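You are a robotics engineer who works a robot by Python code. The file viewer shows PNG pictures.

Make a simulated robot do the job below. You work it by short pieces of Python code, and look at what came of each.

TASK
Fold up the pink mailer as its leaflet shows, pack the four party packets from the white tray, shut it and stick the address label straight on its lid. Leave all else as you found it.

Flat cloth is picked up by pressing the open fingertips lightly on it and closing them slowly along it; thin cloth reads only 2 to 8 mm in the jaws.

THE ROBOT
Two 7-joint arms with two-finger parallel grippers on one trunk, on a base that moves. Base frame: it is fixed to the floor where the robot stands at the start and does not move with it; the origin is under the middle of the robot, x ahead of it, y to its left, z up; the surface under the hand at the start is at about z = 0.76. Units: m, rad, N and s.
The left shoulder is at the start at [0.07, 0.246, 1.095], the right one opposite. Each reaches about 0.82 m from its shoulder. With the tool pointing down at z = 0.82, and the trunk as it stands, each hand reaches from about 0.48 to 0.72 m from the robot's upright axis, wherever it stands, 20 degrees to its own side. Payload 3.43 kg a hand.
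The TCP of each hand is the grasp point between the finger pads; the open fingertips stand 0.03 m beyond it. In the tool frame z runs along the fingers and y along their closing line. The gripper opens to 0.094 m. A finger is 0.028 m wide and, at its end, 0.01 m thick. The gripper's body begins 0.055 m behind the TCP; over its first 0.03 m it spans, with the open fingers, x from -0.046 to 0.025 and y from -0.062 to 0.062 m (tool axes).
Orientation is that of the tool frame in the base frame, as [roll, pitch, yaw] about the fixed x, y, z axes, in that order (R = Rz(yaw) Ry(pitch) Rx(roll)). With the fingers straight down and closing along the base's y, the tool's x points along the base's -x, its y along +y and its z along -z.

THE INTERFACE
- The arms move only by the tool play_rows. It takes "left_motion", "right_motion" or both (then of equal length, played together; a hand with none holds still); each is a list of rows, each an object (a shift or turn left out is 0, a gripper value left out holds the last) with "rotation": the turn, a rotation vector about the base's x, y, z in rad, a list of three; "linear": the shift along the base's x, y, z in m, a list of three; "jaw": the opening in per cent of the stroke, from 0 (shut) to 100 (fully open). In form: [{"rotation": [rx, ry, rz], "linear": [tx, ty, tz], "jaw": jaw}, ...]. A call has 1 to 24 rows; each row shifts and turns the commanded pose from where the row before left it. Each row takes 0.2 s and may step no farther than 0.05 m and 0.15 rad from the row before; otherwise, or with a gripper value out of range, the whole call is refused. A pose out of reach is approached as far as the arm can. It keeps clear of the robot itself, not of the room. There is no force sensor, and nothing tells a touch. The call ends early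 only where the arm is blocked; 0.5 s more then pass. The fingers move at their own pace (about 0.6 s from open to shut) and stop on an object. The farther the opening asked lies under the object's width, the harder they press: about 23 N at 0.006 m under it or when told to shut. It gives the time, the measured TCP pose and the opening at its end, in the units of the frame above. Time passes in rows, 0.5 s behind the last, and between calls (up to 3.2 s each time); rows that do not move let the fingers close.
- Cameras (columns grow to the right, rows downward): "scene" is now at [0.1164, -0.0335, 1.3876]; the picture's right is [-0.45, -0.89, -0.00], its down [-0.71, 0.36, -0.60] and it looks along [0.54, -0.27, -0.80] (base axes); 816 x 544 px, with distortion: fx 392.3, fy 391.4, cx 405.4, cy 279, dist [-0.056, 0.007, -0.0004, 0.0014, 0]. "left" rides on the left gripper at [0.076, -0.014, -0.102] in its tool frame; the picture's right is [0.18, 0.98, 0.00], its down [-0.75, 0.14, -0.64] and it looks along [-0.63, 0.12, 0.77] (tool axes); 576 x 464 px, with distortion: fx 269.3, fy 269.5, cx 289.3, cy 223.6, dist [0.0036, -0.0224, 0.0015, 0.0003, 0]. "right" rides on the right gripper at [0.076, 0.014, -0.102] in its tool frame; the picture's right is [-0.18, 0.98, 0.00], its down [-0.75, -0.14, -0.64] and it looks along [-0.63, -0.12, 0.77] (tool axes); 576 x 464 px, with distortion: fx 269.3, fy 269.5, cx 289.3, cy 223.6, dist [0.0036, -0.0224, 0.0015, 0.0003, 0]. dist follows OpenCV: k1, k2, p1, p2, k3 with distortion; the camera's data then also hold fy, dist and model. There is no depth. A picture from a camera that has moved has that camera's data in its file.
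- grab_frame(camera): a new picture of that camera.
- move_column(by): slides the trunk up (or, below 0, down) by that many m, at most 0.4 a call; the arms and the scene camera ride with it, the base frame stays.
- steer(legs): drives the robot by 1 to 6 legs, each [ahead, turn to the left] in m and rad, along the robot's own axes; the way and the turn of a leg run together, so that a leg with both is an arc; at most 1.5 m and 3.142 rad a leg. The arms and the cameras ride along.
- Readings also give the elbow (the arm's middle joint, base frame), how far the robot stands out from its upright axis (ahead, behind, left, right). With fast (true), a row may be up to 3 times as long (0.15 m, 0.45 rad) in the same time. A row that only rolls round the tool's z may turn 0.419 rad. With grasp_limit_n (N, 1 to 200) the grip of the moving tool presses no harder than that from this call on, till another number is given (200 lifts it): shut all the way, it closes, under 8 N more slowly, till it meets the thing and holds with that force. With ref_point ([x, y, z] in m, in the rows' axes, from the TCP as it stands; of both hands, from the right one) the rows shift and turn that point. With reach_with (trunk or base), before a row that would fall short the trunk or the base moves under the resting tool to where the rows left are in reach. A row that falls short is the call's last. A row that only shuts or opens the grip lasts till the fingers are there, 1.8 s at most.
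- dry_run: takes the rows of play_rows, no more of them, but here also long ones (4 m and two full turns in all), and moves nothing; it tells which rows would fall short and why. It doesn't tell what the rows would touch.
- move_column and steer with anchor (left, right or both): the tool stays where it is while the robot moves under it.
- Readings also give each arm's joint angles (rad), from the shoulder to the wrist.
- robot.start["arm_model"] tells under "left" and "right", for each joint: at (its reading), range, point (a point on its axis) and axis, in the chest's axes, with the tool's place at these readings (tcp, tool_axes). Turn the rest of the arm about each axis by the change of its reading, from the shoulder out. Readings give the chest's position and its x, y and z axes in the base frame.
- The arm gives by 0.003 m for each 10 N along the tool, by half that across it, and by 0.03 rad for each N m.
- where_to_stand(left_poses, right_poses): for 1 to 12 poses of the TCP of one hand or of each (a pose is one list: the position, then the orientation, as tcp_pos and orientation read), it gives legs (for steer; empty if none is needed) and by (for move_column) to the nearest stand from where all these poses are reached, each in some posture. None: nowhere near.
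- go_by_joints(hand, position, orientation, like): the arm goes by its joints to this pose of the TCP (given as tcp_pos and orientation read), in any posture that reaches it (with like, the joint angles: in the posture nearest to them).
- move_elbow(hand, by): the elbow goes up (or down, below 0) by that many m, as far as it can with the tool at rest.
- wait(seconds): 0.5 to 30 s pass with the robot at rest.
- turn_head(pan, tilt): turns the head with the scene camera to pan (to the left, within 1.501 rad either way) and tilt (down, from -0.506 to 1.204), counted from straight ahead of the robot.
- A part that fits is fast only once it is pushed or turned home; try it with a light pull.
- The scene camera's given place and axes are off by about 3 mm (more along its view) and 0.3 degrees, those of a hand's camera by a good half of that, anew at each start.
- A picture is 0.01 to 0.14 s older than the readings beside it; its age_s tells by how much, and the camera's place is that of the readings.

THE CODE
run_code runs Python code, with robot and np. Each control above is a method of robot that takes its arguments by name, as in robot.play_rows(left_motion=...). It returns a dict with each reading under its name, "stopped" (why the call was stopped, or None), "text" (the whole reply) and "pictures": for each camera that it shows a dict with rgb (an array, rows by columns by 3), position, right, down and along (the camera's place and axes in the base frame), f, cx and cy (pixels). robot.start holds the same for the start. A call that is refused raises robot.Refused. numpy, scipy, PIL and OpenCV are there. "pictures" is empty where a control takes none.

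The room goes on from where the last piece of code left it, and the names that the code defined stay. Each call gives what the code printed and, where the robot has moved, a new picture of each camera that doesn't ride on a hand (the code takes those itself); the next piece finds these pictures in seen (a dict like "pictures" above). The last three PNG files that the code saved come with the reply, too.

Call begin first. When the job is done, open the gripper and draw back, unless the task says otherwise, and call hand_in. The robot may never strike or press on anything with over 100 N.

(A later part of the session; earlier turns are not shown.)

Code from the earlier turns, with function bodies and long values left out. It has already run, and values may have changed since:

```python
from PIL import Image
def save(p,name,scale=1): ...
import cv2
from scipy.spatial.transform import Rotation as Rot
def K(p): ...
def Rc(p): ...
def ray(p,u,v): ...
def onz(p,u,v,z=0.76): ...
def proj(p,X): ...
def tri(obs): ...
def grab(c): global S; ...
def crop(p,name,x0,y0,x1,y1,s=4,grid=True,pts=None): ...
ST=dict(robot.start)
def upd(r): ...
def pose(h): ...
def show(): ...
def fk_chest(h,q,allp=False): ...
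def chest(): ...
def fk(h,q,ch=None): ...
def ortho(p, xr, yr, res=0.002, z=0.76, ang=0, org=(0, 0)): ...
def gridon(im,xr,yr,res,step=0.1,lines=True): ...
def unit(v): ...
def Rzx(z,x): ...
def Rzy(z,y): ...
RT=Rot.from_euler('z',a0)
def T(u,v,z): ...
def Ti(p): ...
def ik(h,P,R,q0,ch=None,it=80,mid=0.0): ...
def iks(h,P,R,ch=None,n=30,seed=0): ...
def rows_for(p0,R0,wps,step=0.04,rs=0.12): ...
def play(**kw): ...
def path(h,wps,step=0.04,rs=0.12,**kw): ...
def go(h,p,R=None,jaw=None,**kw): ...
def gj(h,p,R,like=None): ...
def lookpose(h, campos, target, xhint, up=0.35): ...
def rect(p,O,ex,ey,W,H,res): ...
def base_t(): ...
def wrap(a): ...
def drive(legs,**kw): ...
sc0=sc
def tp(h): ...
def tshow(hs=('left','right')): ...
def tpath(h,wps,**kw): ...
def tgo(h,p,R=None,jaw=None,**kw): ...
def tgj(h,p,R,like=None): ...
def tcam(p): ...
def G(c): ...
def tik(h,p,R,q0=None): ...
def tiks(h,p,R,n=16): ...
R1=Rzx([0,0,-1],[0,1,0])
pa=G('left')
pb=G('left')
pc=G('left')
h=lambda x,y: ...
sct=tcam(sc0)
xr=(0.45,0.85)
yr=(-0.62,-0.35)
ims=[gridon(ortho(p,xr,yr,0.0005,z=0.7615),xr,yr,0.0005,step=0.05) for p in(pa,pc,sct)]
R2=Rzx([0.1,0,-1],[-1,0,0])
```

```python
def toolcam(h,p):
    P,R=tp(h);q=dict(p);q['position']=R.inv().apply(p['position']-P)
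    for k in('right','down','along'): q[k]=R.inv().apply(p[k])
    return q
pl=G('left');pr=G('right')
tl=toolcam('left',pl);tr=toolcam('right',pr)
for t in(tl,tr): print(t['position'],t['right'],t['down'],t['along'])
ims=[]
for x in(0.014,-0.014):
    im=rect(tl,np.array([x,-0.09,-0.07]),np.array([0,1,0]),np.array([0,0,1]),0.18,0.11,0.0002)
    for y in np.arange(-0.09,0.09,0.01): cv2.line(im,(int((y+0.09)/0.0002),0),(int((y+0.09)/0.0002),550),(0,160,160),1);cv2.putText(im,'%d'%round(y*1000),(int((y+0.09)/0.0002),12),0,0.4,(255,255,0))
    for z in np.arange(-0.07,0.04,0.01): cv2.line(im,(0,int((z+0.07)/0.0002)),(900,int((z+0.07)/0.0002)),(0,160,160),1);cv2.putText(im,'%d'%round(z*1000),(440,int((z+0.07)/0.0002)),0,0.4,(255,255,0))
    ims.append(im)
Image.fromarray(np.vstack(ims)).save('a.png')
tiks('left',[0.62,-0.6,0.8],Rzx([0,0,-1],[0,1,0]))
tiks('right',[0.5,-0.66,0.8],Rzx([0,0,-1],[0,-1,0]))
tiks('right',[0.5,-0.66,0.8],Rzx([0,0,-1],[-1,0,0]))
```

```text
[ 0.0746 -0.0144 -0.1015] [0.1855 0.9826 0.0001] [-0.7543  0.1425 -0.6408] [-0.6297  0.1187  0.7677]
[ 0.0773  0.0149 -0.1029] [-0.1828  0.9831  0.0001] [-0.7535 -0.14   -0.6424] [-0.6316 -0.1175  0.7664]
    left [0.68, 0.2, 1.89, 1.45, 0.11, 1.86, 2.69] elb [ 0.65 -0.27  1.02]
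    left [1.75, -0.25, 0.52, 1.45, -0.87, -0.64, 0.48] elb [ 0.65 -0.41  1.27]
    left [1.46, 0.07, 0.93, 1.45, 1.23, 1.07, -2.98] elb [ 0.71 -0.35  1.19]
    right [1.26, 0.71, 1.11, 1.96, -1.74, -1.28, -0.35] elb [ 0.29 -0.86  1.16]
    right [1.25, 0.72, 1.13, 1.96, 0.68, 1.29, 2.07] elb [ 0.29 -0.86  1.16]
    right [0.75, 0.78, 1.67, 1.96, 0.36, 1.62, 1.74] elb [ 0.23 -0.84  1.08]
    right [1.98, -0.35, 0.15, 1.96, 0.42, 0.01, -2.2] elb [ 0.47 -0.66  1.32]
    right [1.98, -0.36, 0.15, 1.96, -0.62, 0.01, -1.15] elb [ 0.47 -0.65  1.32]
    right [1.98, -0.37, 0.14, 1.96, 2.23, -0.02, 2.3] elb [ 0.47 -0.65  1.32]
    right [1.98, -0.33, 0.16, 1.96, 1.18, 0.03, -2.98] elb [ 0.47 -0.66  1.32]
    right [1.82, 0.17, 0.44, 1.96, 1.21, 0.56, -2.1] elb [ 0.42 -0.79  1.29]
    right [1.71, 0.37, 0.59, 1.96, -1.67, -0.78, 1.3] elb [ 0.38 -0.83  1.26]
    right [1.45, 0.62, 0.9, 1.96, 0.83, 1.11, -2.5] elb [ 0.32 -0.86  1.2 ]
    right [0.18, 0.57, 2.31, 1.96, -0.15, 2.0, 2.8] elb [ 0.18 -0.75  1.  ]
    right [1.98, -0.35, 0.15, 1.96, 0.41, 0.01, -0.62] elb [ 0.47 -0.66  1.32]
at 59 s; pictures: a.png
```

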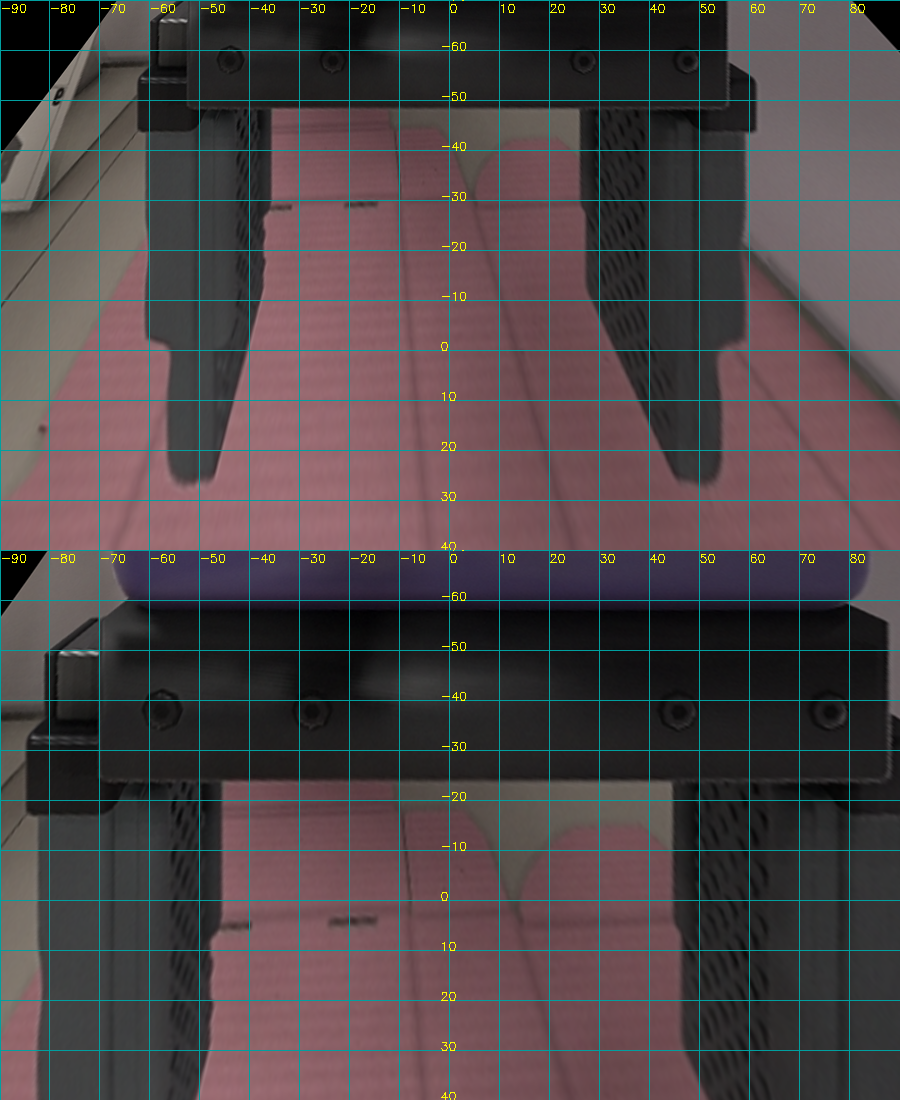

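```python
RLv=Rzx([0,0,-1],[0,1,0]); RRu=Rzx([0,0,-1],[-1,0,0]); RRv=Rzx([0,0,-1],[0,-1,0])
tiks('left',[0.68,-0.52,1.02],RLv);tiks('right',[0.5,-0.72,1.02],RRu)
try:
    tgj('left',[0.68,-0.52,1.02],RLv,like=[1.7,0.5,1.2,1.9,-1.0,-1.6,1.0])
except robot.Refused as e: print(e)
try:
    tgj('right',[0.5,-0.72,1.02],RRu,like=[1.9,0.9,1.0,2.2,-1.0,-1.6,1.2])
except robot.Refused as e: print(e)
tshow()
```

```text
left [2.33, 0.27, 0.68, 1.98, -0.69, -0.97, 0.38] elb [ 0.69 -0.26  1.42]
    left [1.2, 0.63, 1.86, 1.98, 0.56, 2.16, 2.68] elb [ 0.75 -0.2   1.16]
    left [2.57, -0.13, 0.41, 1.98, 2.75, 0.7, 2.56] elb [ 0.59 -0.33  1.47]
    right [2.02, 0.96, 1.0, 2.25, -1.06, -1.5, 1.06] elb [ 0.22 -0.88  1.31]
    right [2.52, 0.53, 0.45, 2.25, -0.84, -0.91, 0.7] elb [ 0.27 -0.81  1.44]
    right [2.68, 0.12, 0.25, 2.25, -0.31, -0.59, 0.15] elb [ 0.31 -0.71  1.49]
    right [2.18, 0.88, 0.82, 2.25, 1.34, 1.36, -2.92] elb [ 0.23 -0.87  1.34]
    right [1.04, 1.0, 2.01, 2.25, 0.6, 2.15, 2.98] elb [ 0.21 -0.88  1.16]
    right [2.77, -0.38, 0.09, 2.25, -2.67, 0.64, 2.07] elb [ 0.37 -0.58  1.48]
left tcp [ 0.6798 -0.5197  1.0202] x [-0.  1. -0.] z [-0.01 -0.   -1.  ] open 0.0942 q [1.84, 0.61, 1.19, 1.98, -1.0, -1.52, 0.76] elb [ 0.76 -0.21  1.3 ]
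right tcp [ 0.4993 -0.7207  1.0199] x [-1.  0.  0.] z [-0.  0. -1.] open 0.0937 q [2.02, 0.96, 1.0, 2.25, -1.06, -1.49, 1.06] elb [ 0.22 -0.88  1.31]
at 67 s; pictures: scene
```

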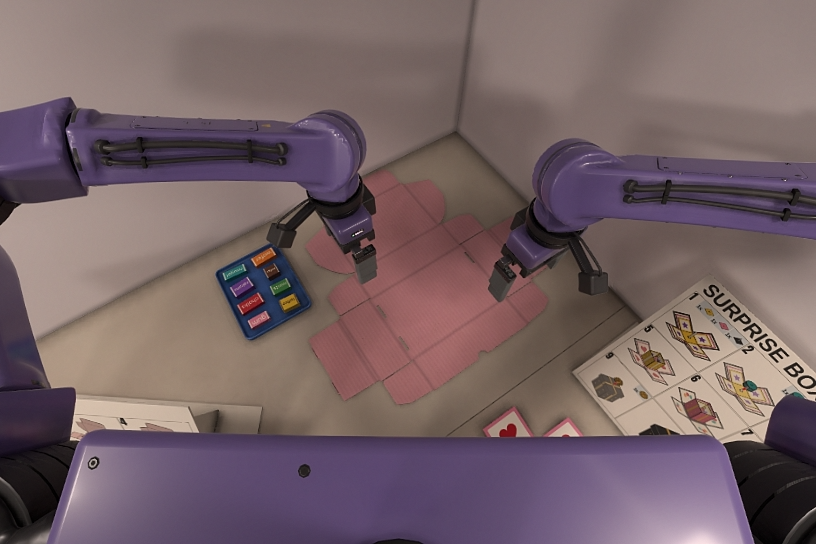

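```python
tpath('left',[([0.62,-0.60,0.90],RLv),([0.62,-0.60,0.802],RLv)]);tgo('left',[0.62,-0.60,0.798],RLv);tshow(['left'])
z0=tp('left')[0][2]
for i in range(1,13):
    r,bad=play(left_motion=[{'linear':[0,0,-0.001]}])
    p,R=tp('left');print(i,round(z0-0.001*i,4),p.round(4),R.as_matrix()[:,2].round(3),ST['chest position'][2])
    if bad or p[2]-(z0-0.001*i)>0.002: break
pl=G('left');save(pl,'a.png',2)
```

```text
left tcp [ 0.6191 -0.5998  0.7981] x [ 0.  1. -0.] z [-0. -0. -1.] open 0.0942 q [1.36, 0.13, 1.05, 1.45, -1.42, -1.19, 0.76] elb [ 0.71 -0.33  1.17]
1 0.7971 [ 0.6192 -0.6002  0.7968] [-0.001 -0.004 -1.   ] 1.245
2 0.7961 [ 0.6186 -0.601   0.7962] [-0.001 -0.004 -1.   ] 1.245
3 0.7951 [ 0.6192 -0.6002  0.7945] [-0.001 -0.004 -1.   ] 1.245
4 0.7941 [ 0.6188 -0.5994  0.7927] [ 0.001 -0.004 -1.   ] 1.245
5 0.7931 [ 0.6188 -0.5994  0.7927] [ 0.001 -0.004 -1.   ] 1.245
6 0.7921 [ 0.6188 -0.5994  0.7927] [ 0.001 -0.004 -1.   ] 1.245
7 0.7911 [ 0.6188 -0.5994  0.7926] [ 0.001 -0.004 -1.   ] 1.2444
8 0.7901 [ 0.6188 -0.5994  0.7926] [ 0.001 -0.004 -1.   ] 1.2443
at 74 s; pictures: scene, a.png
```

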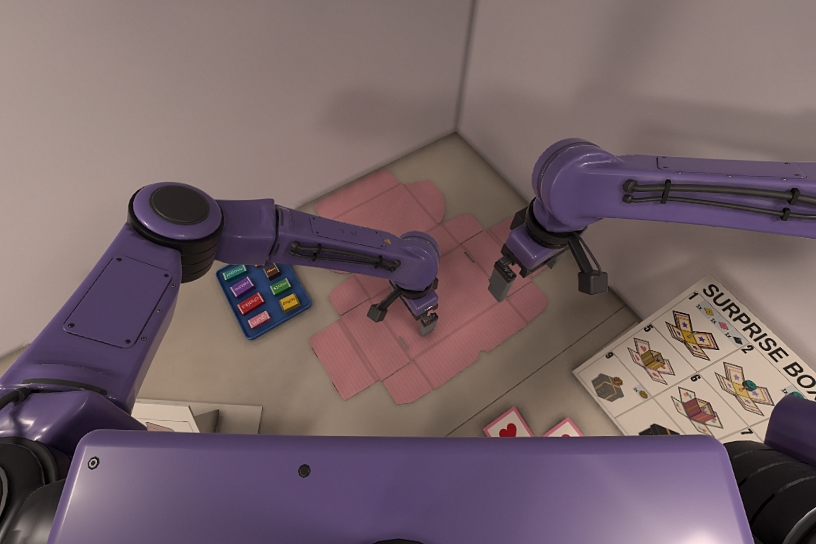

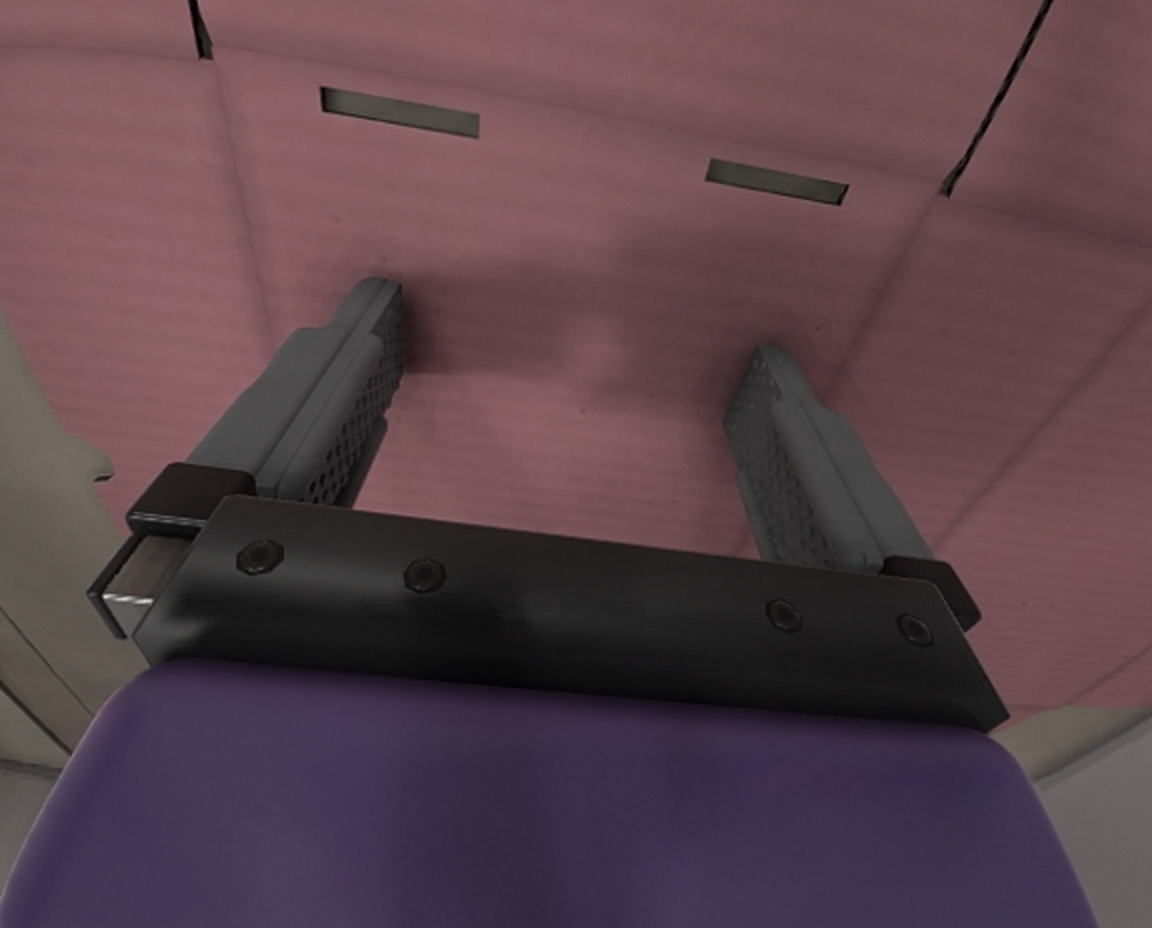

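```python
r,bad=play(left_motion=[{'linear':[0,0,0.010]}]);print(tp('left')[0])
def Rd(xang,tilt=(0,0)):
    a=np.radians(xang);return Rzx([tilt[0],tilt[1],-1],[np.cos(a),np.sin(a),0])
CAL={'left':[],'right':[]}
for p,R in [([0.61,-0.53,0.83],Rd(90)),([0.61,-0.56,0.92],Rd(90)),([0.59,-0.55,0.88],Rd(150)),([0.63,-0.55,0.88],Rd(30)),([0.60,-0.55,0.85],Rd(-20)),([0.61,-0.53,0.87],Rd(90,(0,0.25))),([0.68,-0.50,1.0],Rd(90))]:
    q,e=tik('left',p,R)
    if e>0.002: print('skip',p,e);continue
    tgo('left',p,R);upd(robot.wait(seconds=0.5));CAL['left'].append((G('left'),tp('left')))
tshow()
Image.fromarray(np.vstack([np.hstack([c[0]['rgb'][:300] for c in CAL['left'][i:i+3]]) for i in(0,3)])).save('a.png')
```

```text
[ 0.6191 -0.5988  0.7994]
left tcp [ 0.6778 -0.5005  1.0014] x [ 0.    1.   -0.01] z [-0.   -0.01 -1.  ] open 0.0942 q [1.88, 0.64, 1.09, 2.05, -1.07, -1.42, 0.74] elb [ 0.75 -0.2   1.31]
right tcp [ 0.5013 -0.7203  1.0206] x [-1.  0.  0.] z [-0. -0. -1.] open 0.0937 q [2.02, 0.95, 1.0, 2.24, -1.06, -1.49, 1.06] elb [ 0.23 -0.88  1.31]
at 94 s; pictures: scene, a.png
```

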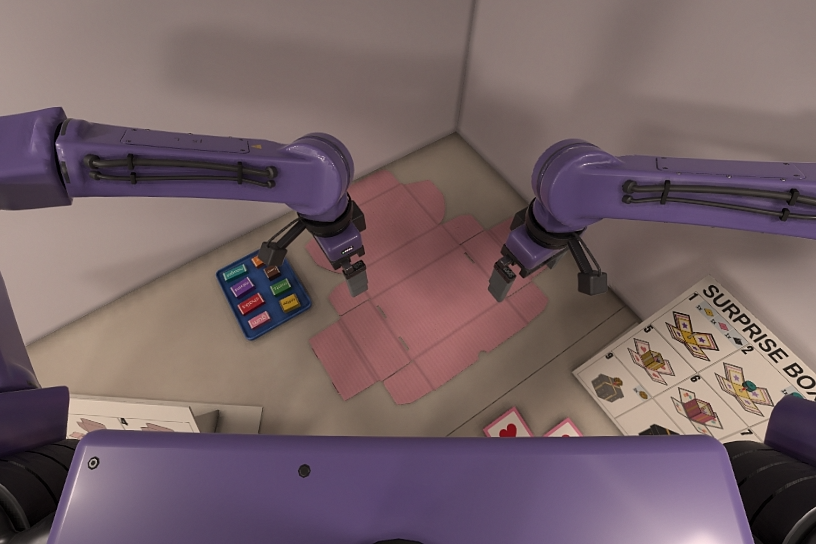

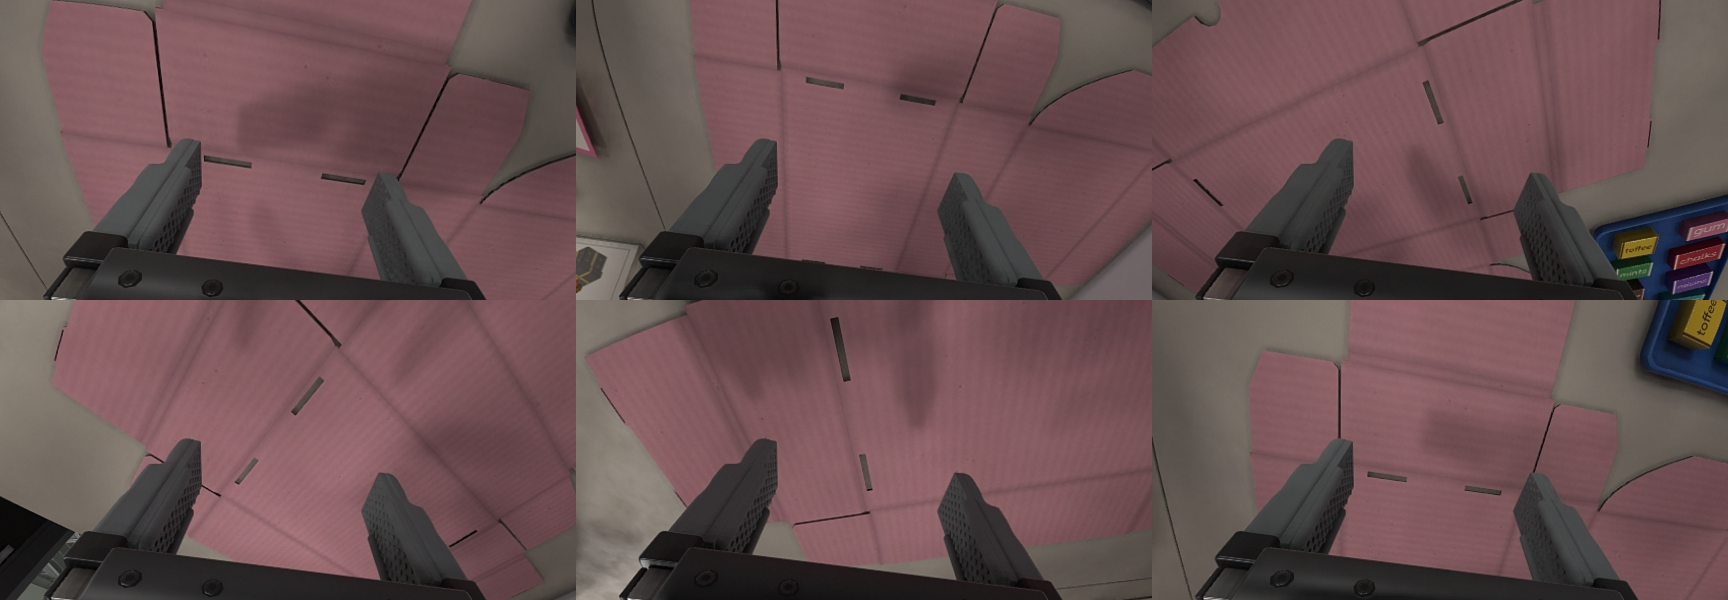

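```python
CMD={}
def sync(h): CMD[h]=tp(h)
def trows(h,wps,step=0.04,rs=0.12):
    p0,R0=CMD[h]
    return rows_for(RT.apply(p0),RT*R0,[(RT.apply(w[0]),RT*w[1])+tuple(w[2:]) for w in wps],step,rs)
def adv(h,rows):
    p,R=CMD[h];p=RT.apply(p);R=RT*R
    for r in rows:
        p=p+np.array(r.get('linear',[0,0,0]));R=Rot.from_rotvec(r.get('rotation',[0,0,0]))*R
    CMD[h]=(Ti(p),RT.inv()*R)
def run(L=None,Rr=None,**kw):
    n=max(len(L or []),len(Rr or []))
    d={}
    if L: d['left']=L+[{'linear':[0,0,0]}]*(n-len(L))
    if Rr: d['right']=Rr+[{'linear':[0,0,0]}]*(n-len(Rr))
    for i in range(0,n,24):
        r,bad=play(**{h+'_motion':v[i:i+24] for h,v in d.items()},**kw)
        if bad:
            for h in d: sync(h)
            raise RuntimeError('motion ended early')
        for h,v in d.items(): adv(h,v[i:i+24])
def tpath(h,wps,step=0.04,rs=0.12,**kw):
    rows=trows(h,wps,step,rs); run(rows if h=='left' else None,rows if h=='right' else None,**kw)
def tgo(h,p=None,R=None,jaw=None,**kw): tpath(h,[(np.array(p,float) if p is not None else CMD[h][0],R if R is not None else CMD[h][1],jaw)],**kw)
def trel(h,d,**kw): tgo(h,CMD[h][0]+np.array(d,float),**kw)
def tgj(h,p,R,like=None):
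    r=gj(h,RT.apply(p),RT*R,like);CMD[h]=(np.array(p,float),R);return r
def jaw(h,j,**kw): run(*([[{'jaw':j}],None] if h=='left' else [None,[{'jaw':j}]]),**kw)
def err(h):
    p,R=tp(h);return (p-CMD[h][0]).round(4),(R*CMD[h][1].inv()).as_rotvec().round(3)
tgj('left',[0.70,-0.42,1.02],Rd(90),like=ST['left_joint angles'])
tgj('right',[0.52,-0.70,1.0],Rd(180),like=ST['right_joint angles'])
for p,R in [([0.54,-0.70,0.97],Rd(180)),([0.58,-0.78,0.86],Rd(180)),([0.61,-0.78,0.85],Rd(-90)),([0.61,-0.76,0.92],Rd(-90)),([0.62,-0.76,0.87],Rd(-135)),([0.62,-0.77,0.86],Rd(130)),([0.61,-0.58,0.86],Rd(-90)),([0.56,-0.60,0.87],Rd(180,(0.25,0))),([0.55,-0.66,1.05],Rd(180,(0.15,0)))]:
    q,e=tik('right',p,R)
    if e>0.002: print('skip',p,e);continue
    tgo('right',p,R);upd(robot.wait(seconds=0.5));CAL['right'].append((G('right'),tp('right')));print(err('right'),err('left'))
tshow()
Image.fromarray(np.vstack([np.hstack([c[0]['rgb'][:300] for c in (CAL['right']*2)[i:i+3]]) for i in(0,3,6)])).save('a.png')
```

```text
(array([ 0.0018, -0.0005,  0.0015]), array([-0.001,  0.003, -0.003])) (array([-0.0002, -0.0008,  0.0007]), array([0.002, 0.004, 0.001]))
(array([ 0.0021, -0.0026,  0.0011]), array([ 0.001,  0.004, -0.002])) (array([-0.0004, -0.0009,  0.0008]), array([0.002, 0.004, 0.001]))
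(array([0.0007, 0.0006, 0.0003]), array([-0.001, -0.003,  0.003])) (array([-0.0004, -0.0007,  0.0008]), array([0.002, 0.004, 0.001]))
(array([0.0022, 0.0019, 0.0001]), array([ 0.   , -0.004,  0.002])) (array([-0.0005, -0.0009,  0.0009]), array([0.002, 0.004, 0.001]))
(array([ 0.0009, -0.0008, -0.001 ]), array([ 0.   ,  0.003, -0.   ])) (array([-0.0003, -0.0007,  0.0008]), array([0.002, 0.004, 0.001]))
(array([-0.0003, -0.0011,  0.0011]), array([ 0.003,  0.003, -0.   ])) (array([-0.0004, -0.0008,  0.0008]), array([0.002, 0.004, 0.001]))
(array([ 0.0032,  0.0009, -0.0005]), array([-0.001,  0.003,  0.003])) (array([-0.0004, -0.0007,  0.0009]), array([0.002, 0.004, 0.001]))
(array([0.0035, 0.0004, 0.0004]), array([-0.002, -0.002,  0.001])) (array([-0.0004, -0.0007,  0.0009]), array([0.002, 0.004, 0.001]))
(array([ 0.0033,  0.0013, -0.0006]), array([ 0.005, -0.001,  0.003])) (array([-0.0005, -0.0009,  0.0009]), array([0.002, 0.004, 0.001]))
left tcp [ 0.6995 -0.4209  1.0209] x [-0.  1.  0.] z [-0.  0. -1.] open 0.0942 q [2.1, 0.9, 0.89, 2.23, -1.06, -1.4, 0.61] elb [ 0.74 -0.11  1.33]
right tcp [ 0.5533 -0.6587  1.0494] x [-0.99 -0.   -0.15] z [ 0.15  0.   -0.99] open 0.0937 q [2.0, 0.76, 1.12, 2.22, -1.14, -1.37, 1.22] elb [ 0.28 -0.87  1.33]
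at 122 s; pictures: scene, a.png
```

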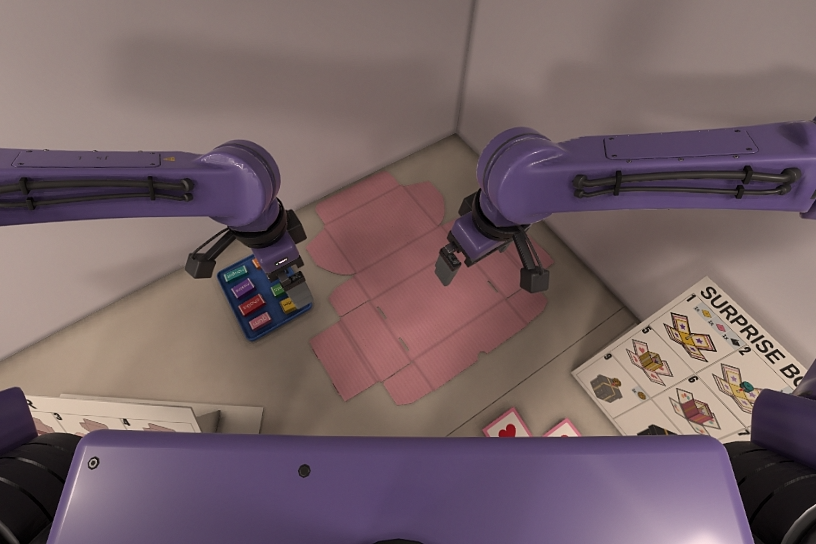

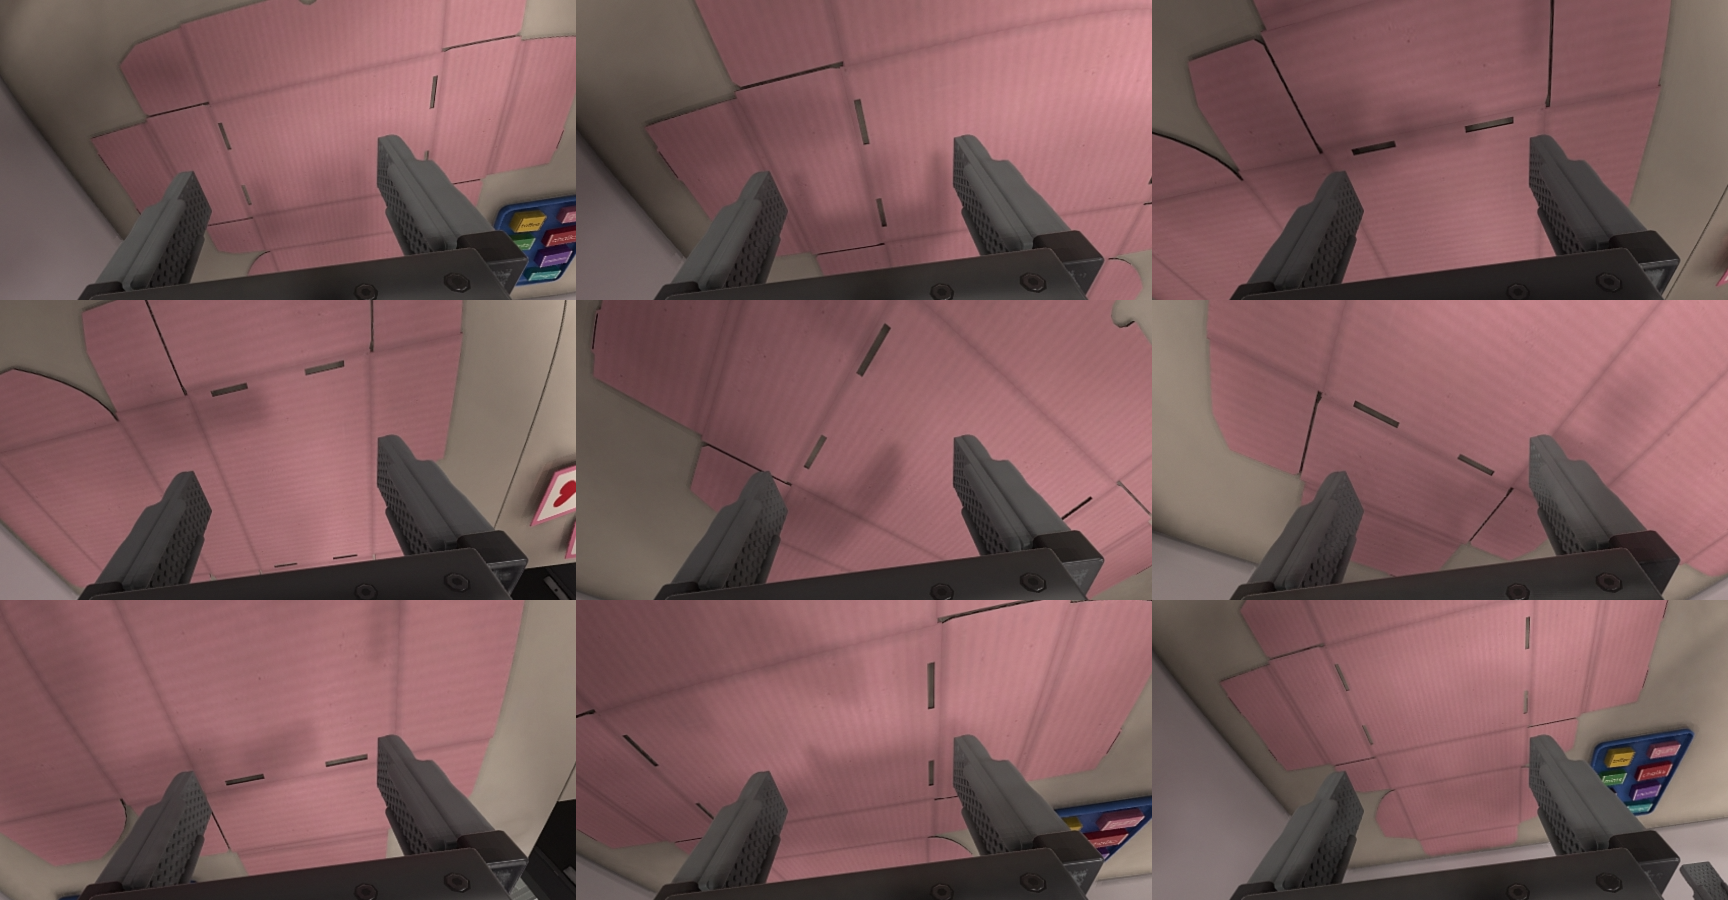

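```python
from scipy.optimize import least_squares
from scipy import ndimage as ndi
ZC=0.7627
SL0=np.array([[0.571,-0.549],[0.654,-0.548],[0.574,-0.784],[0.657,-0.783]])
def slot_uv(p,c):
    xr=(c[0]-0.026,c[0]+0.026);yr=(c[1]-0.014,c[1]+0.014);res=0.00025
    im=ortho(p,xr,yr,res,z=ZC).astype(float)
    if (im.sum(2)==0).mean()>0.001: return None
    r=im[...,0];bg=np.median(r);d=(im[...,0]-im[...,1]); bd=np.median(d)
    if bd<20: return None
    m=(r<bg*0.80)|(d<bd*0.6)
    lab,n=ndi.label(m)
    if n==0: return None
    sz=ndi.sum(m,lab,range(1,n+1));k=np.argmax(sz)+1;mm=lab==k
    A=mm.sum()*res*res*1e6
    ys,xs=np.nonzero(mm)
    if not(110<A<260) or ys.min()==0 or xs.min()==0 or ys.max()==mm.shape[0]-1 or xs.max()==mm.shape[1]-1: return None
    X=np.array([xr[1]-ys.mean()*res,yr[1]-xs.mean()*res,ZC]);return proj(p,X)[0],X
OBS=[]
for h in CAL:
    for i,(p,ps) in enumerate(CAL[h]):
        for k,c in enumerate(SL0):
            o=slot_uv(p,c)
            if o is not None: OBS.append((h,p,k,o[0]));print(h,i,k,o[1][:2].round(4))
def corr(p,x):
    q=dict(p);M=Rc(p);q['position']=p['position']+M.T@x[:3];M2=Rot.from_rotvec(x[3:6]).as_matrix()@M
    q['right'],q['down'],q['along']=M2;return q
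def res_(x):
    r=[]
    for h,p,k,uv in OBS:
        q=corr(p,x[:6] if h=='left' else x[6:12]);X=np.r_[x[12+2*k:14+2*k],ZC]
        dist=np.linalg.norm(X-q['position']);r+=list((proj(q,X)[0]-uv)*dist/269/0.0008)
    return np.r_[r,x[:3]/0.0015,x[3:6]/0.003,x[6:9]/0.0015,x[9:12]/0.003]
x0=np.r_[np.zeros(12),SL0.ravel()];sol=least_squares(res_,x0)
print(np.std(res_(x0)),np.std(sol.fun));print(sol.x[:6],sol.x[6:12]);SL=sol.x[12:].reshape(4,2);print(SL)
COR={'left':sol.x[:6],'right':sol.x[6:12],'scene':np.zeros(6)}
```

```text
left 0 1 [ 0.6553 -0.5469]
left 1 0 [ 0.5709 -0.549 ]
left 1 1 [ 0.6543 -0.5473]
left 2 0 [ 0.5713 -0.5491]
left 2 1 [ 0.6552 -0.5477]
left 2 2 [ 0.5753 -0.7811]
left 3 0 [ 0.5719 -0.548 ]
left 3 1 [ 0.6556 -0.5465]
left 4 0 [ 0.573  -0.5485]
left 5 0 [ 0.5709 -0.5486]
left 5 1 [ 0.6547 -0.5471]
left 6 0 [ 0.5696 -0.5493]
left 6 1 [ 0.6537 -0.5478]
left 6 2 [ 0.5742 -0.7835]
left 6 3 [ 0.658  -0.7819]
right 0 0 [ 0.5682 -0.5475]
right 0 2 [ 0.573  -0.7843]
right 0 3 [ 0.6589 -0.7827]
right 1 2 [ 0.5721 -0.7826]
right 1 3 [ 0.6586 -0.7807]
right 2 2 [ 0.5764 -0.7836]
right 2 3 [ 0.6617 -0.7816]
right 3 0 [ 0.5712 -0.547 ]
right 3 1 [ 0.6565 -0.5447]
right 3 2 [ 0.5755 -0.7842]
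right 3 3 [ 0.6609 -0.7823]
right 4 3 [ 0.6593 -0.783 ]
right 5 2 [ 0.5716 -0.7822]
right 5 3 [ 0.6571 -0.7804]
right 6 0 [ 0.5698 -0.5495]
right 6 1 [ 0.6555 -0.5476]
right 7 0 [ 0.566  -0.5491]
right 7 1 [ 0.6508 -0.5475]
right 7 2 [ 0.5716 -0.7864]
right 8 0 [ 0.5672 -0.5488]
right 8 1 [ 0.6531 -0.547 ]
right 8 2 [ 0.5722 -0.7851]
right 8 3 [ 0.6567 -0.7837]
2.1909333006118548 0.899174925589256
[-0.0005  0.0009 -0.0007 -0.0031 -0.0022 -0.0017] [ 0.0011  0.0002  0.0055 -0.0014 -0.0013 -0.0022]
[[ 0.5705 -0.5484]
 [ 0.6547 -0.5469]
 [ 0.5748 -0.7817]
 [ 0.6588 -0.7802]]
at 122 s; pictures: none, as the robot has not moved
```

```python
def G0(c): return tcam(grab(c))
def G(c): return corr(G0(c),COR[c])
BC=SL.mean(0);BA=np.arctan2(*((SL[1]-SL[0]+SL[3]-SL[2])[::-1]));BA2=np.arctan2(*((SL[0]-SL[2]+SL[1]-SL[3])[::-1]))-np.pi/2;print(BC,np.degrees([BA,BA2]));BA=BA2
def fmask(h):
    m=np.zeros((464,576),np.uint8)
    if h=='left': poly=[(0,330),(35,290),(60,240),(140,160),(185,132),(206,138),(206,215),(185,250),(362,268),(356,210),(376,168),(398,170),(435,208),(470,275),(500,300),(576,330),(576,464),(0,464)]
    else: poly=[(0,330),(76,290),(110,250),(145,200),(178,166),(198,168),(218,212),(214,266),(385,245),(372,200),(372,130),(398,130),(440,160),(490,225),(530,260),(576,330),(576,464),(0,464)]
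    cv2.fillPoly(m,[np.array(poly)],1);return m>0
xr=(-0.17,0.39);yr=(-0.30,0.30);res=0.0005
acc=None
for h in CAL:
    for p,_ in CAL[h]:
        q=corr(p,COR[h]);rgb=q['rgb'].copy();rgb[fmask(h)]=0;q['rgb']=rgb
        im=ortho(q,xr,yr,res,z=ZC,ang=BA,org=BC).astype(float)
        ok=ndi.binary_erosion(im.sum(2)>12,iterations=6)
        U,V=np.meshgrid(np.arange(xr[1],xr[0],-res)+BC[0],np.arange(yr[1],yr[0],-res)+BC[1],indexing='ij')
        d2=(U-q['position'][0])**2+(V-q['position'][1])**2+(q['position'][2]-ZC)**2
        w=ok*((q['position'][2]-ZC)/d2)**8
        acc=(im*w[...,None],w) if acc is None else (acc[0]+im*w[...,None],acc[1]+w)
mos=(acc[0]/(acc[1][...,None]+1e-12)).clip(0,255).astype(np.uint8)
Image.fromarray(gridon(mos,xr,yr,res,step=0.05)).save('a.png')
```

```text
[ 0.6147 -0.6643] [1.0506 1.0273]
at 122 s; pictures: a.png
```

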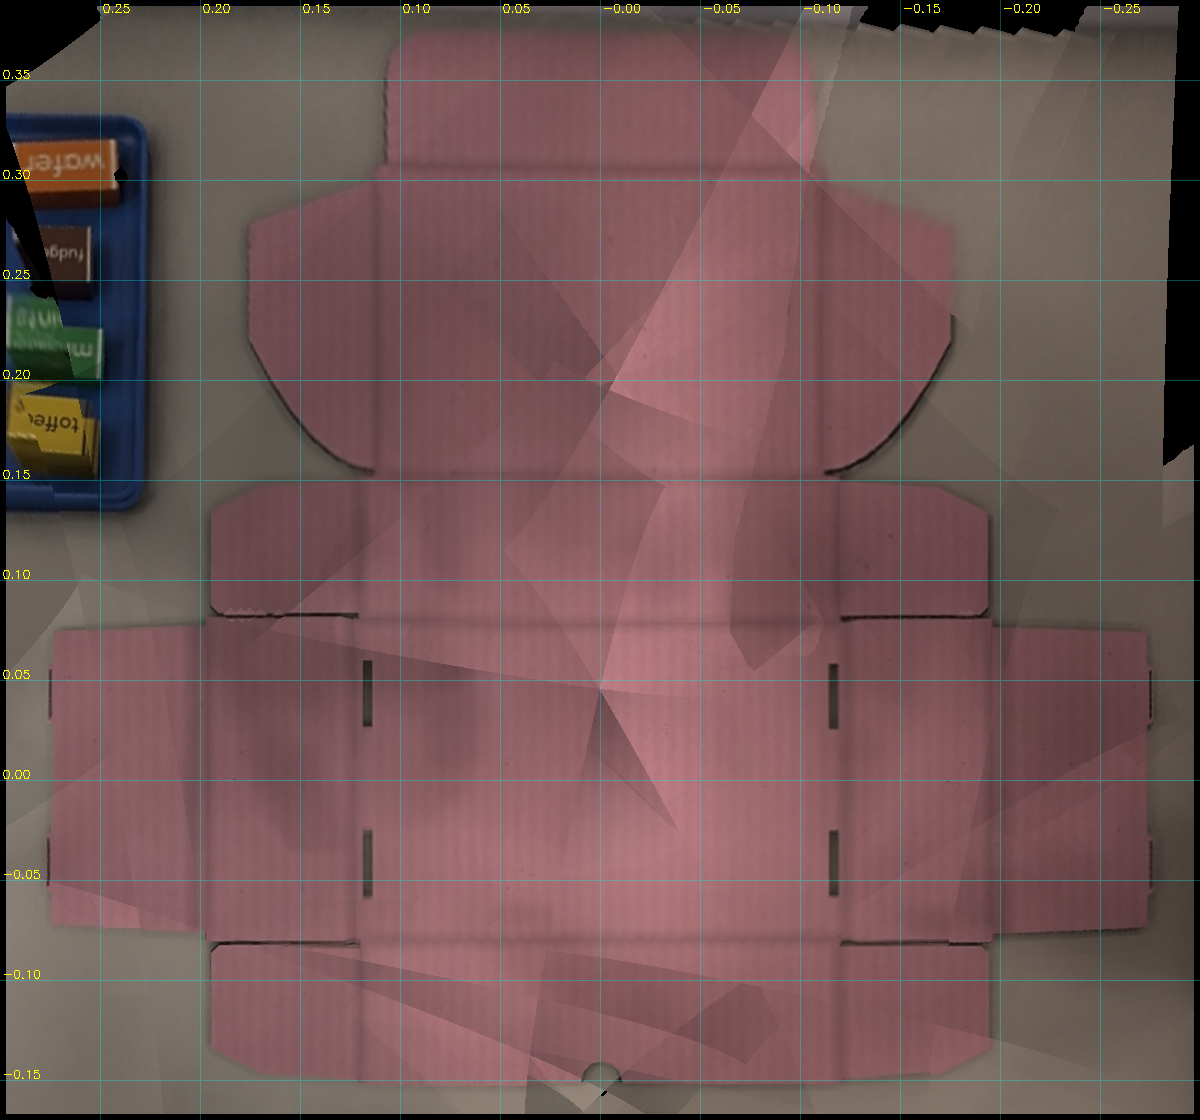

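```python
BOX={'c':np.array([BC[0],BC[1]]),'a':BA}
def RB(): return Rot.from_euler('z',BOX['a'])
def B(p): return RB().apply(np.array(p,float))+[BOX['c'][0],BOX['c'][1],ZC]
def Bi(p): return RB().inv().apply(np.array(p,float)-[BOX['c'][0],BOX['c'][1],ZC])
TIP=np.array([0,0,0.03])
def W(p,R,off=TIP,j=None):
    Rt=RB()*R;return (B(p)-Rt.apply(off),Rt,j)
def bpos(h,off=TIP):
    p,R=tp(h);return Bi(p+R.apply(off))
def bcmd(h,off=TIP):
    p,R=CMD[h];return Bi(p+R.apply(off))
def probe(h,d=(0,0,-0.001),n=10,thr=0.0016,verbose=True):
    d=np.array(d,float);u=unit(d);e0=None
    for i in range(n):
        trel(h,d);e=(CMD[h][0]-tp(h)[0])@u
        if e0 is None: e0=e
        if verbose: print(h,i,'cmd',bcmd(h).round(4),'meas',bpos(h).round(4),'lag',round(e,4))
        if e>thr+max(min(e0,0.001),0): return True
    return False
tpath('right',[W([-0.12,-0.05,0.25],Rd(180)),W([-0.12,-0.05,0.12],Rd(-90))])
tpath('left',[W([0.0,0.12,0.2],Rd(90)),W([0.005,0.08,0.03],Rd(90)),W([0.005,0.08,0.004],Rd(90))])
probe('left',thr=0.002)
PADP=np.array([0,0.047,0.03])
Rf=Rd(-90,(0.03,0))
tpath('right',[W([-0.162,-0.05,0.03],Rf,PADP),W([-0.162,-0.05,0.005],Rf,PADP)])
probe('right');print(bpos('right',PADP))
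pr=G('right');save(pr,'a.png',2);tshow()
```

```text
left 0 cmd [0.005 0.08  0.003] meas [0.0077 0.0805 0.0032] lag 0.0002
left 1 cmd [0.005 0.08  0.002] meas [0.0052 0.0798 0.0018] lag -0.0002
left 2 cmd [0.005 0.08  0.001] meas [0.0061 0.0801 0.0002] lag -0.0008
left 3 cmd [ 0.005  0.08  -0.   ] meas [0.0055 0.0805 0.0002] lag 0.0002
left 4 cmd [ 0.005  0.08  -0.001] meas [0.0049 0.0805 0.0003] lag 0.0013
left 5 cmd [ 0.005  0.08  -0.002] meas [0.005  0.0805 0.0003] lag 0.0023
right 0 cmd [-0.115  -0.05    0.0054] meas [-0.1134 -0.0501  0.0048] lag -0.0006
right 1 cmd [-0.115  -0.05    0.0044] meas [-0.1139 -0.0504  0.0028] lag -0.0016
right 2 cmd [-0.115  -0.05    0.0034] meas [-0.114  -0.0504  0.0028] lag -0.0006
right 3 cmd [-0.115  -0.05    0.0024] meas [-0.115  -0.0505  0.0021] lag -0.0003
right 4 cmd [-0.115  -0.05    0.0014] meas [-0.1134 -0.0501  0.0012] lag -0.0002
right 5 cmd [-0.115  -0.05    0.0004] meas [-0.1134 -0.0496 -0.0001] lag -0.0005
right 6 cmd [-0.115  -0.05   -0.0006] meas [-0.1135 -0.0505  0.0007] lag 0.0013
right 7 cmd [-0.115  -0.05   -0.0016] meas [-0.1141 -0.0482 -0.0011] lag 0.0005
right 8 cmd [-0.115  -0.05   -0.0026] meas [-0.1139 -0.0485 -0.0012] lag 0.0014
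right 9 cmd [-0.115  -0.05   -0.0036] meas [-0.1125 -0.0506 -0.002 ] lag 0.0016
[-0.1595 -0.0506 -0.0033]
left tcp [ 0.6183 -0.5833  0.793 ] x [-0.02  1.   -0.  ] z [-0. -0. -1.] open 0.0942 q [1.48, 0.09, 0.88, 1.51, -1.36, -1.02, 0.78] elb [ 0.71 -0.34  1.2 ]
right tcp [ 0.5023 -0.717   0.7907] x [ 0.02 -1.   -0.  ] z [ 0.03  0.   -1.  ] open 0.0937 q [1.38, 0.77, 0.98, 1.9, -1.72, -1.09, -0.56] elb [ 0.28 -0.87  1.18]
at 136 s; pictures: scene, a.png
```

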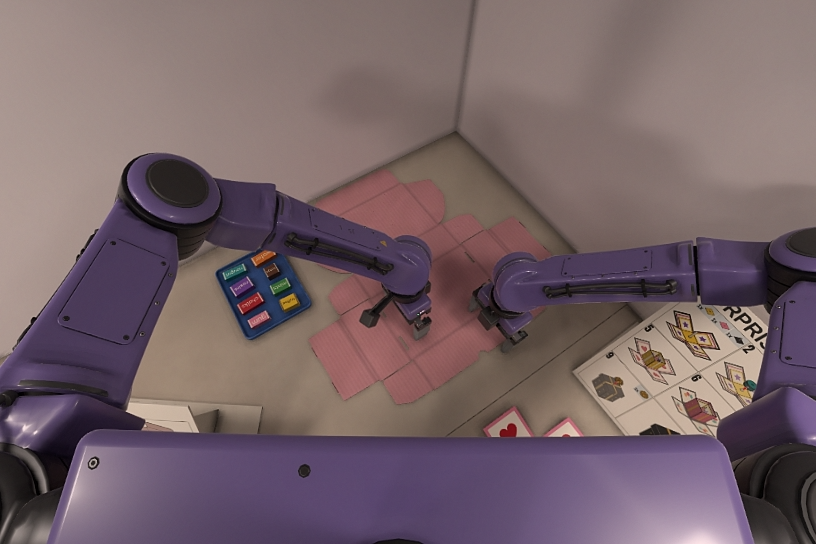

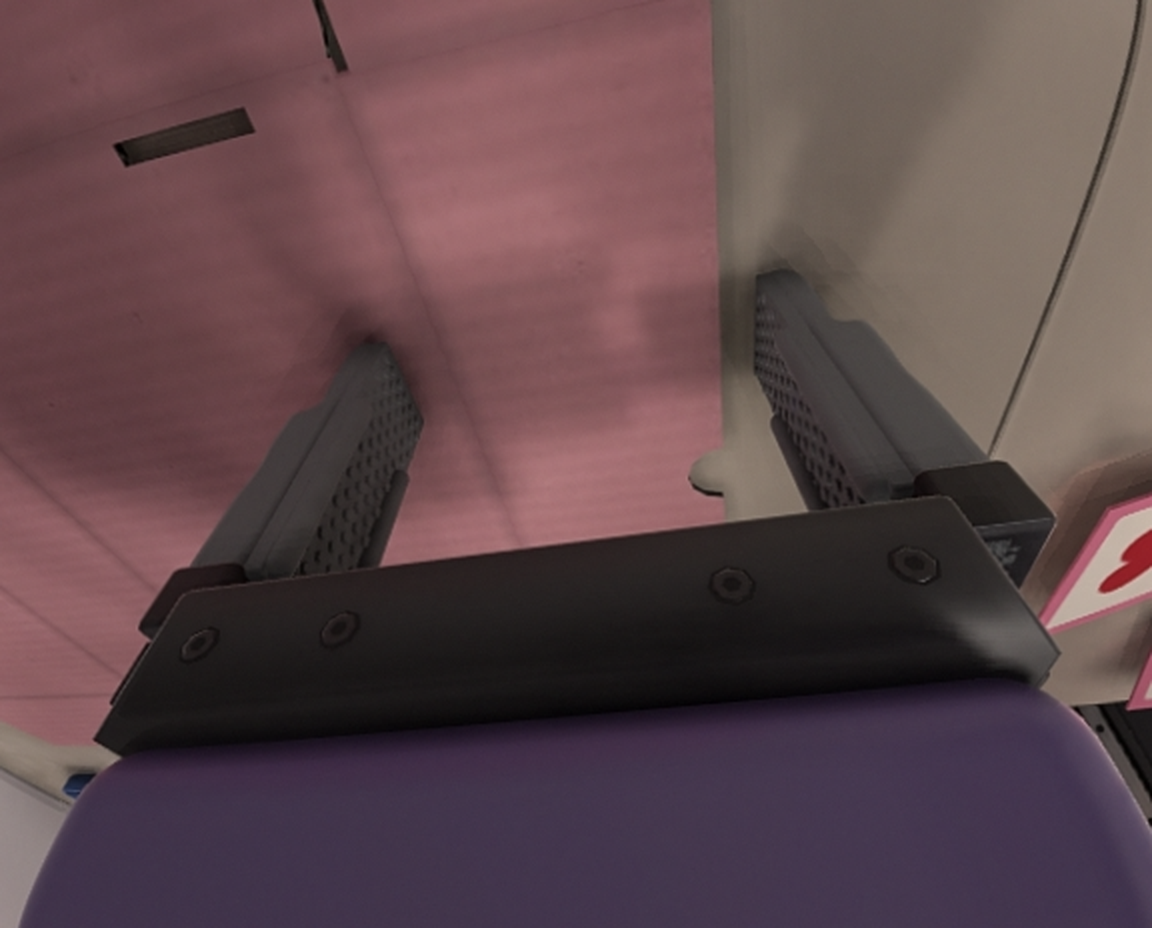

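```python
probe('right',n=3,thr=0.003);print(bpos('right',PADP),bcmd('right',PADP),err('right'))
pr=G('right');crop(pr,'a.png',320,100,450,230,s=7,pts=proj(pr,[B([-0.1515,y,0]) for y in(-0.07,-0.05,-0.03)]+[tp('right')[0]+tp('right')[1].apply([x,0.047,0.03]) for x in(-0.014,0.014)]))
```

```text
right 0 cmd [-0.115  -0.05   -0.0046] meas [-0.1125 -0.0506 -0.002 ] lag 0.0026
right 1 cmd [-0.115  -0.05   -0.0056] meas [-0.1125 -0.0506 -0.0021] lag 0.0035
right 2 cmd [-0.115  -0.05   -0.0066] meas [-0.1125 -0.0506 -0.0021] lag 0.0045
[-0.1595 -0.0508 -0.0034] [-0.162 -0.05  -0.008] (array([ 0.0026, -0.0006,  0.0045]), array([0.001, 0.002, 0.003]))
at 137 s; pictures: scene, a.png
```

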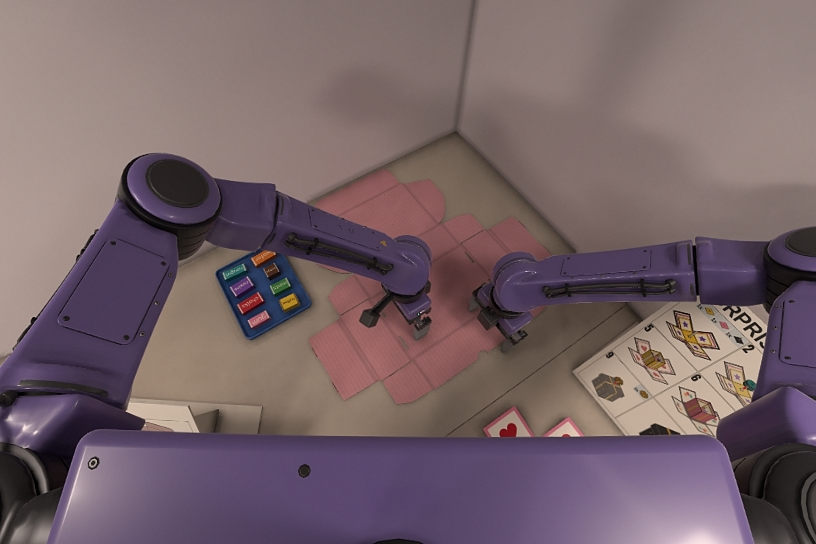

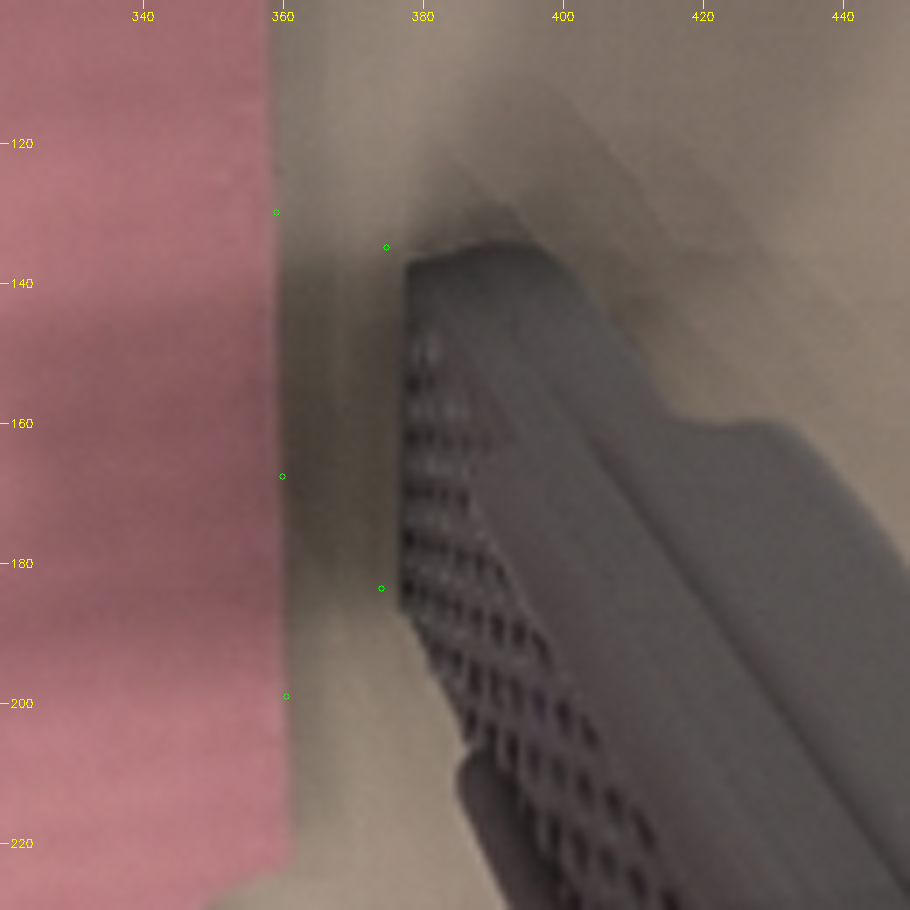

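```python
Rf=Rd(-90,(0.04,0))
tpath('right',[W([-0.162,-0.05,-0.0033],Rf,PADP)]);print(bpos('right',PADP))
tpath('right',[W([-0.156,-0.05,-0.0036],Rf,PADP)],step=0.003);print(bpos('right',PADP))
def look_edge():
    pr=G('right');return pr
for i in range(7):
    trel('right',RB().apply([0.001,0,0]));print(bcmd('right',PADP).round(4),bpos('right',PADP).round(4),err('right')[1],bpos('left').round(4))
pr=G('right');crop(pr,'a.png',320,100,450,230,s=7,pts=proj(pr,[B([-0.1515,y,0]) for y in(-0.07,-0.05,-0.03)]+[tp('right')[0]+tp('right')[1].apply([x,0.047,0.03]) for x in(-0.014,0.014)]))
```

```text
[-0.1595 -0.0504 -0.0024]
[-0.1544 -0.0519 -0.0029]
[-0.155  -0.05   -0.0036] [-0.1543 -0.0516 -0.003 ] [ 0.    -0.002  0.   ] [0.005  0.0809 0.0003]
[-0.154  -0.05   -0.0036] [-0.1518 -0.049  -0.0029] [-0.  0.  0.] [0.005  0.0809 0.0003]
[-0.153  -0.05   -0.0036] [-0.1518 -0.0509 -0.0023] [ 0.    -0.002  0.   ] [0.005  0.0809 0.0003]
[-0.152  -0.05   -0.0036] [-0.1508 -0.0507 -0.0009] [-0.  0.  0.] [0.005  0.0809 0.0003]
[-0.151  -0.05   -0.0036] [-0.1507 -0.0506 -0.0009] [-0.  0.  0.] [0.005  0.0808 0.0003]
[-0.15   -0.05   -0.0036] [-0.1496 -0.0515 -0.0011] [0.003 0.003 0.002] [0.0061 0.0796 0.0001]
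[-0.149  -0.05   -0.0036] [-0.1487 -0.051  -0.0021] [0.002 0.006 0.002] [0.006  0.0798 0.0001]
at 142 s; pictures: scene, a.png
```

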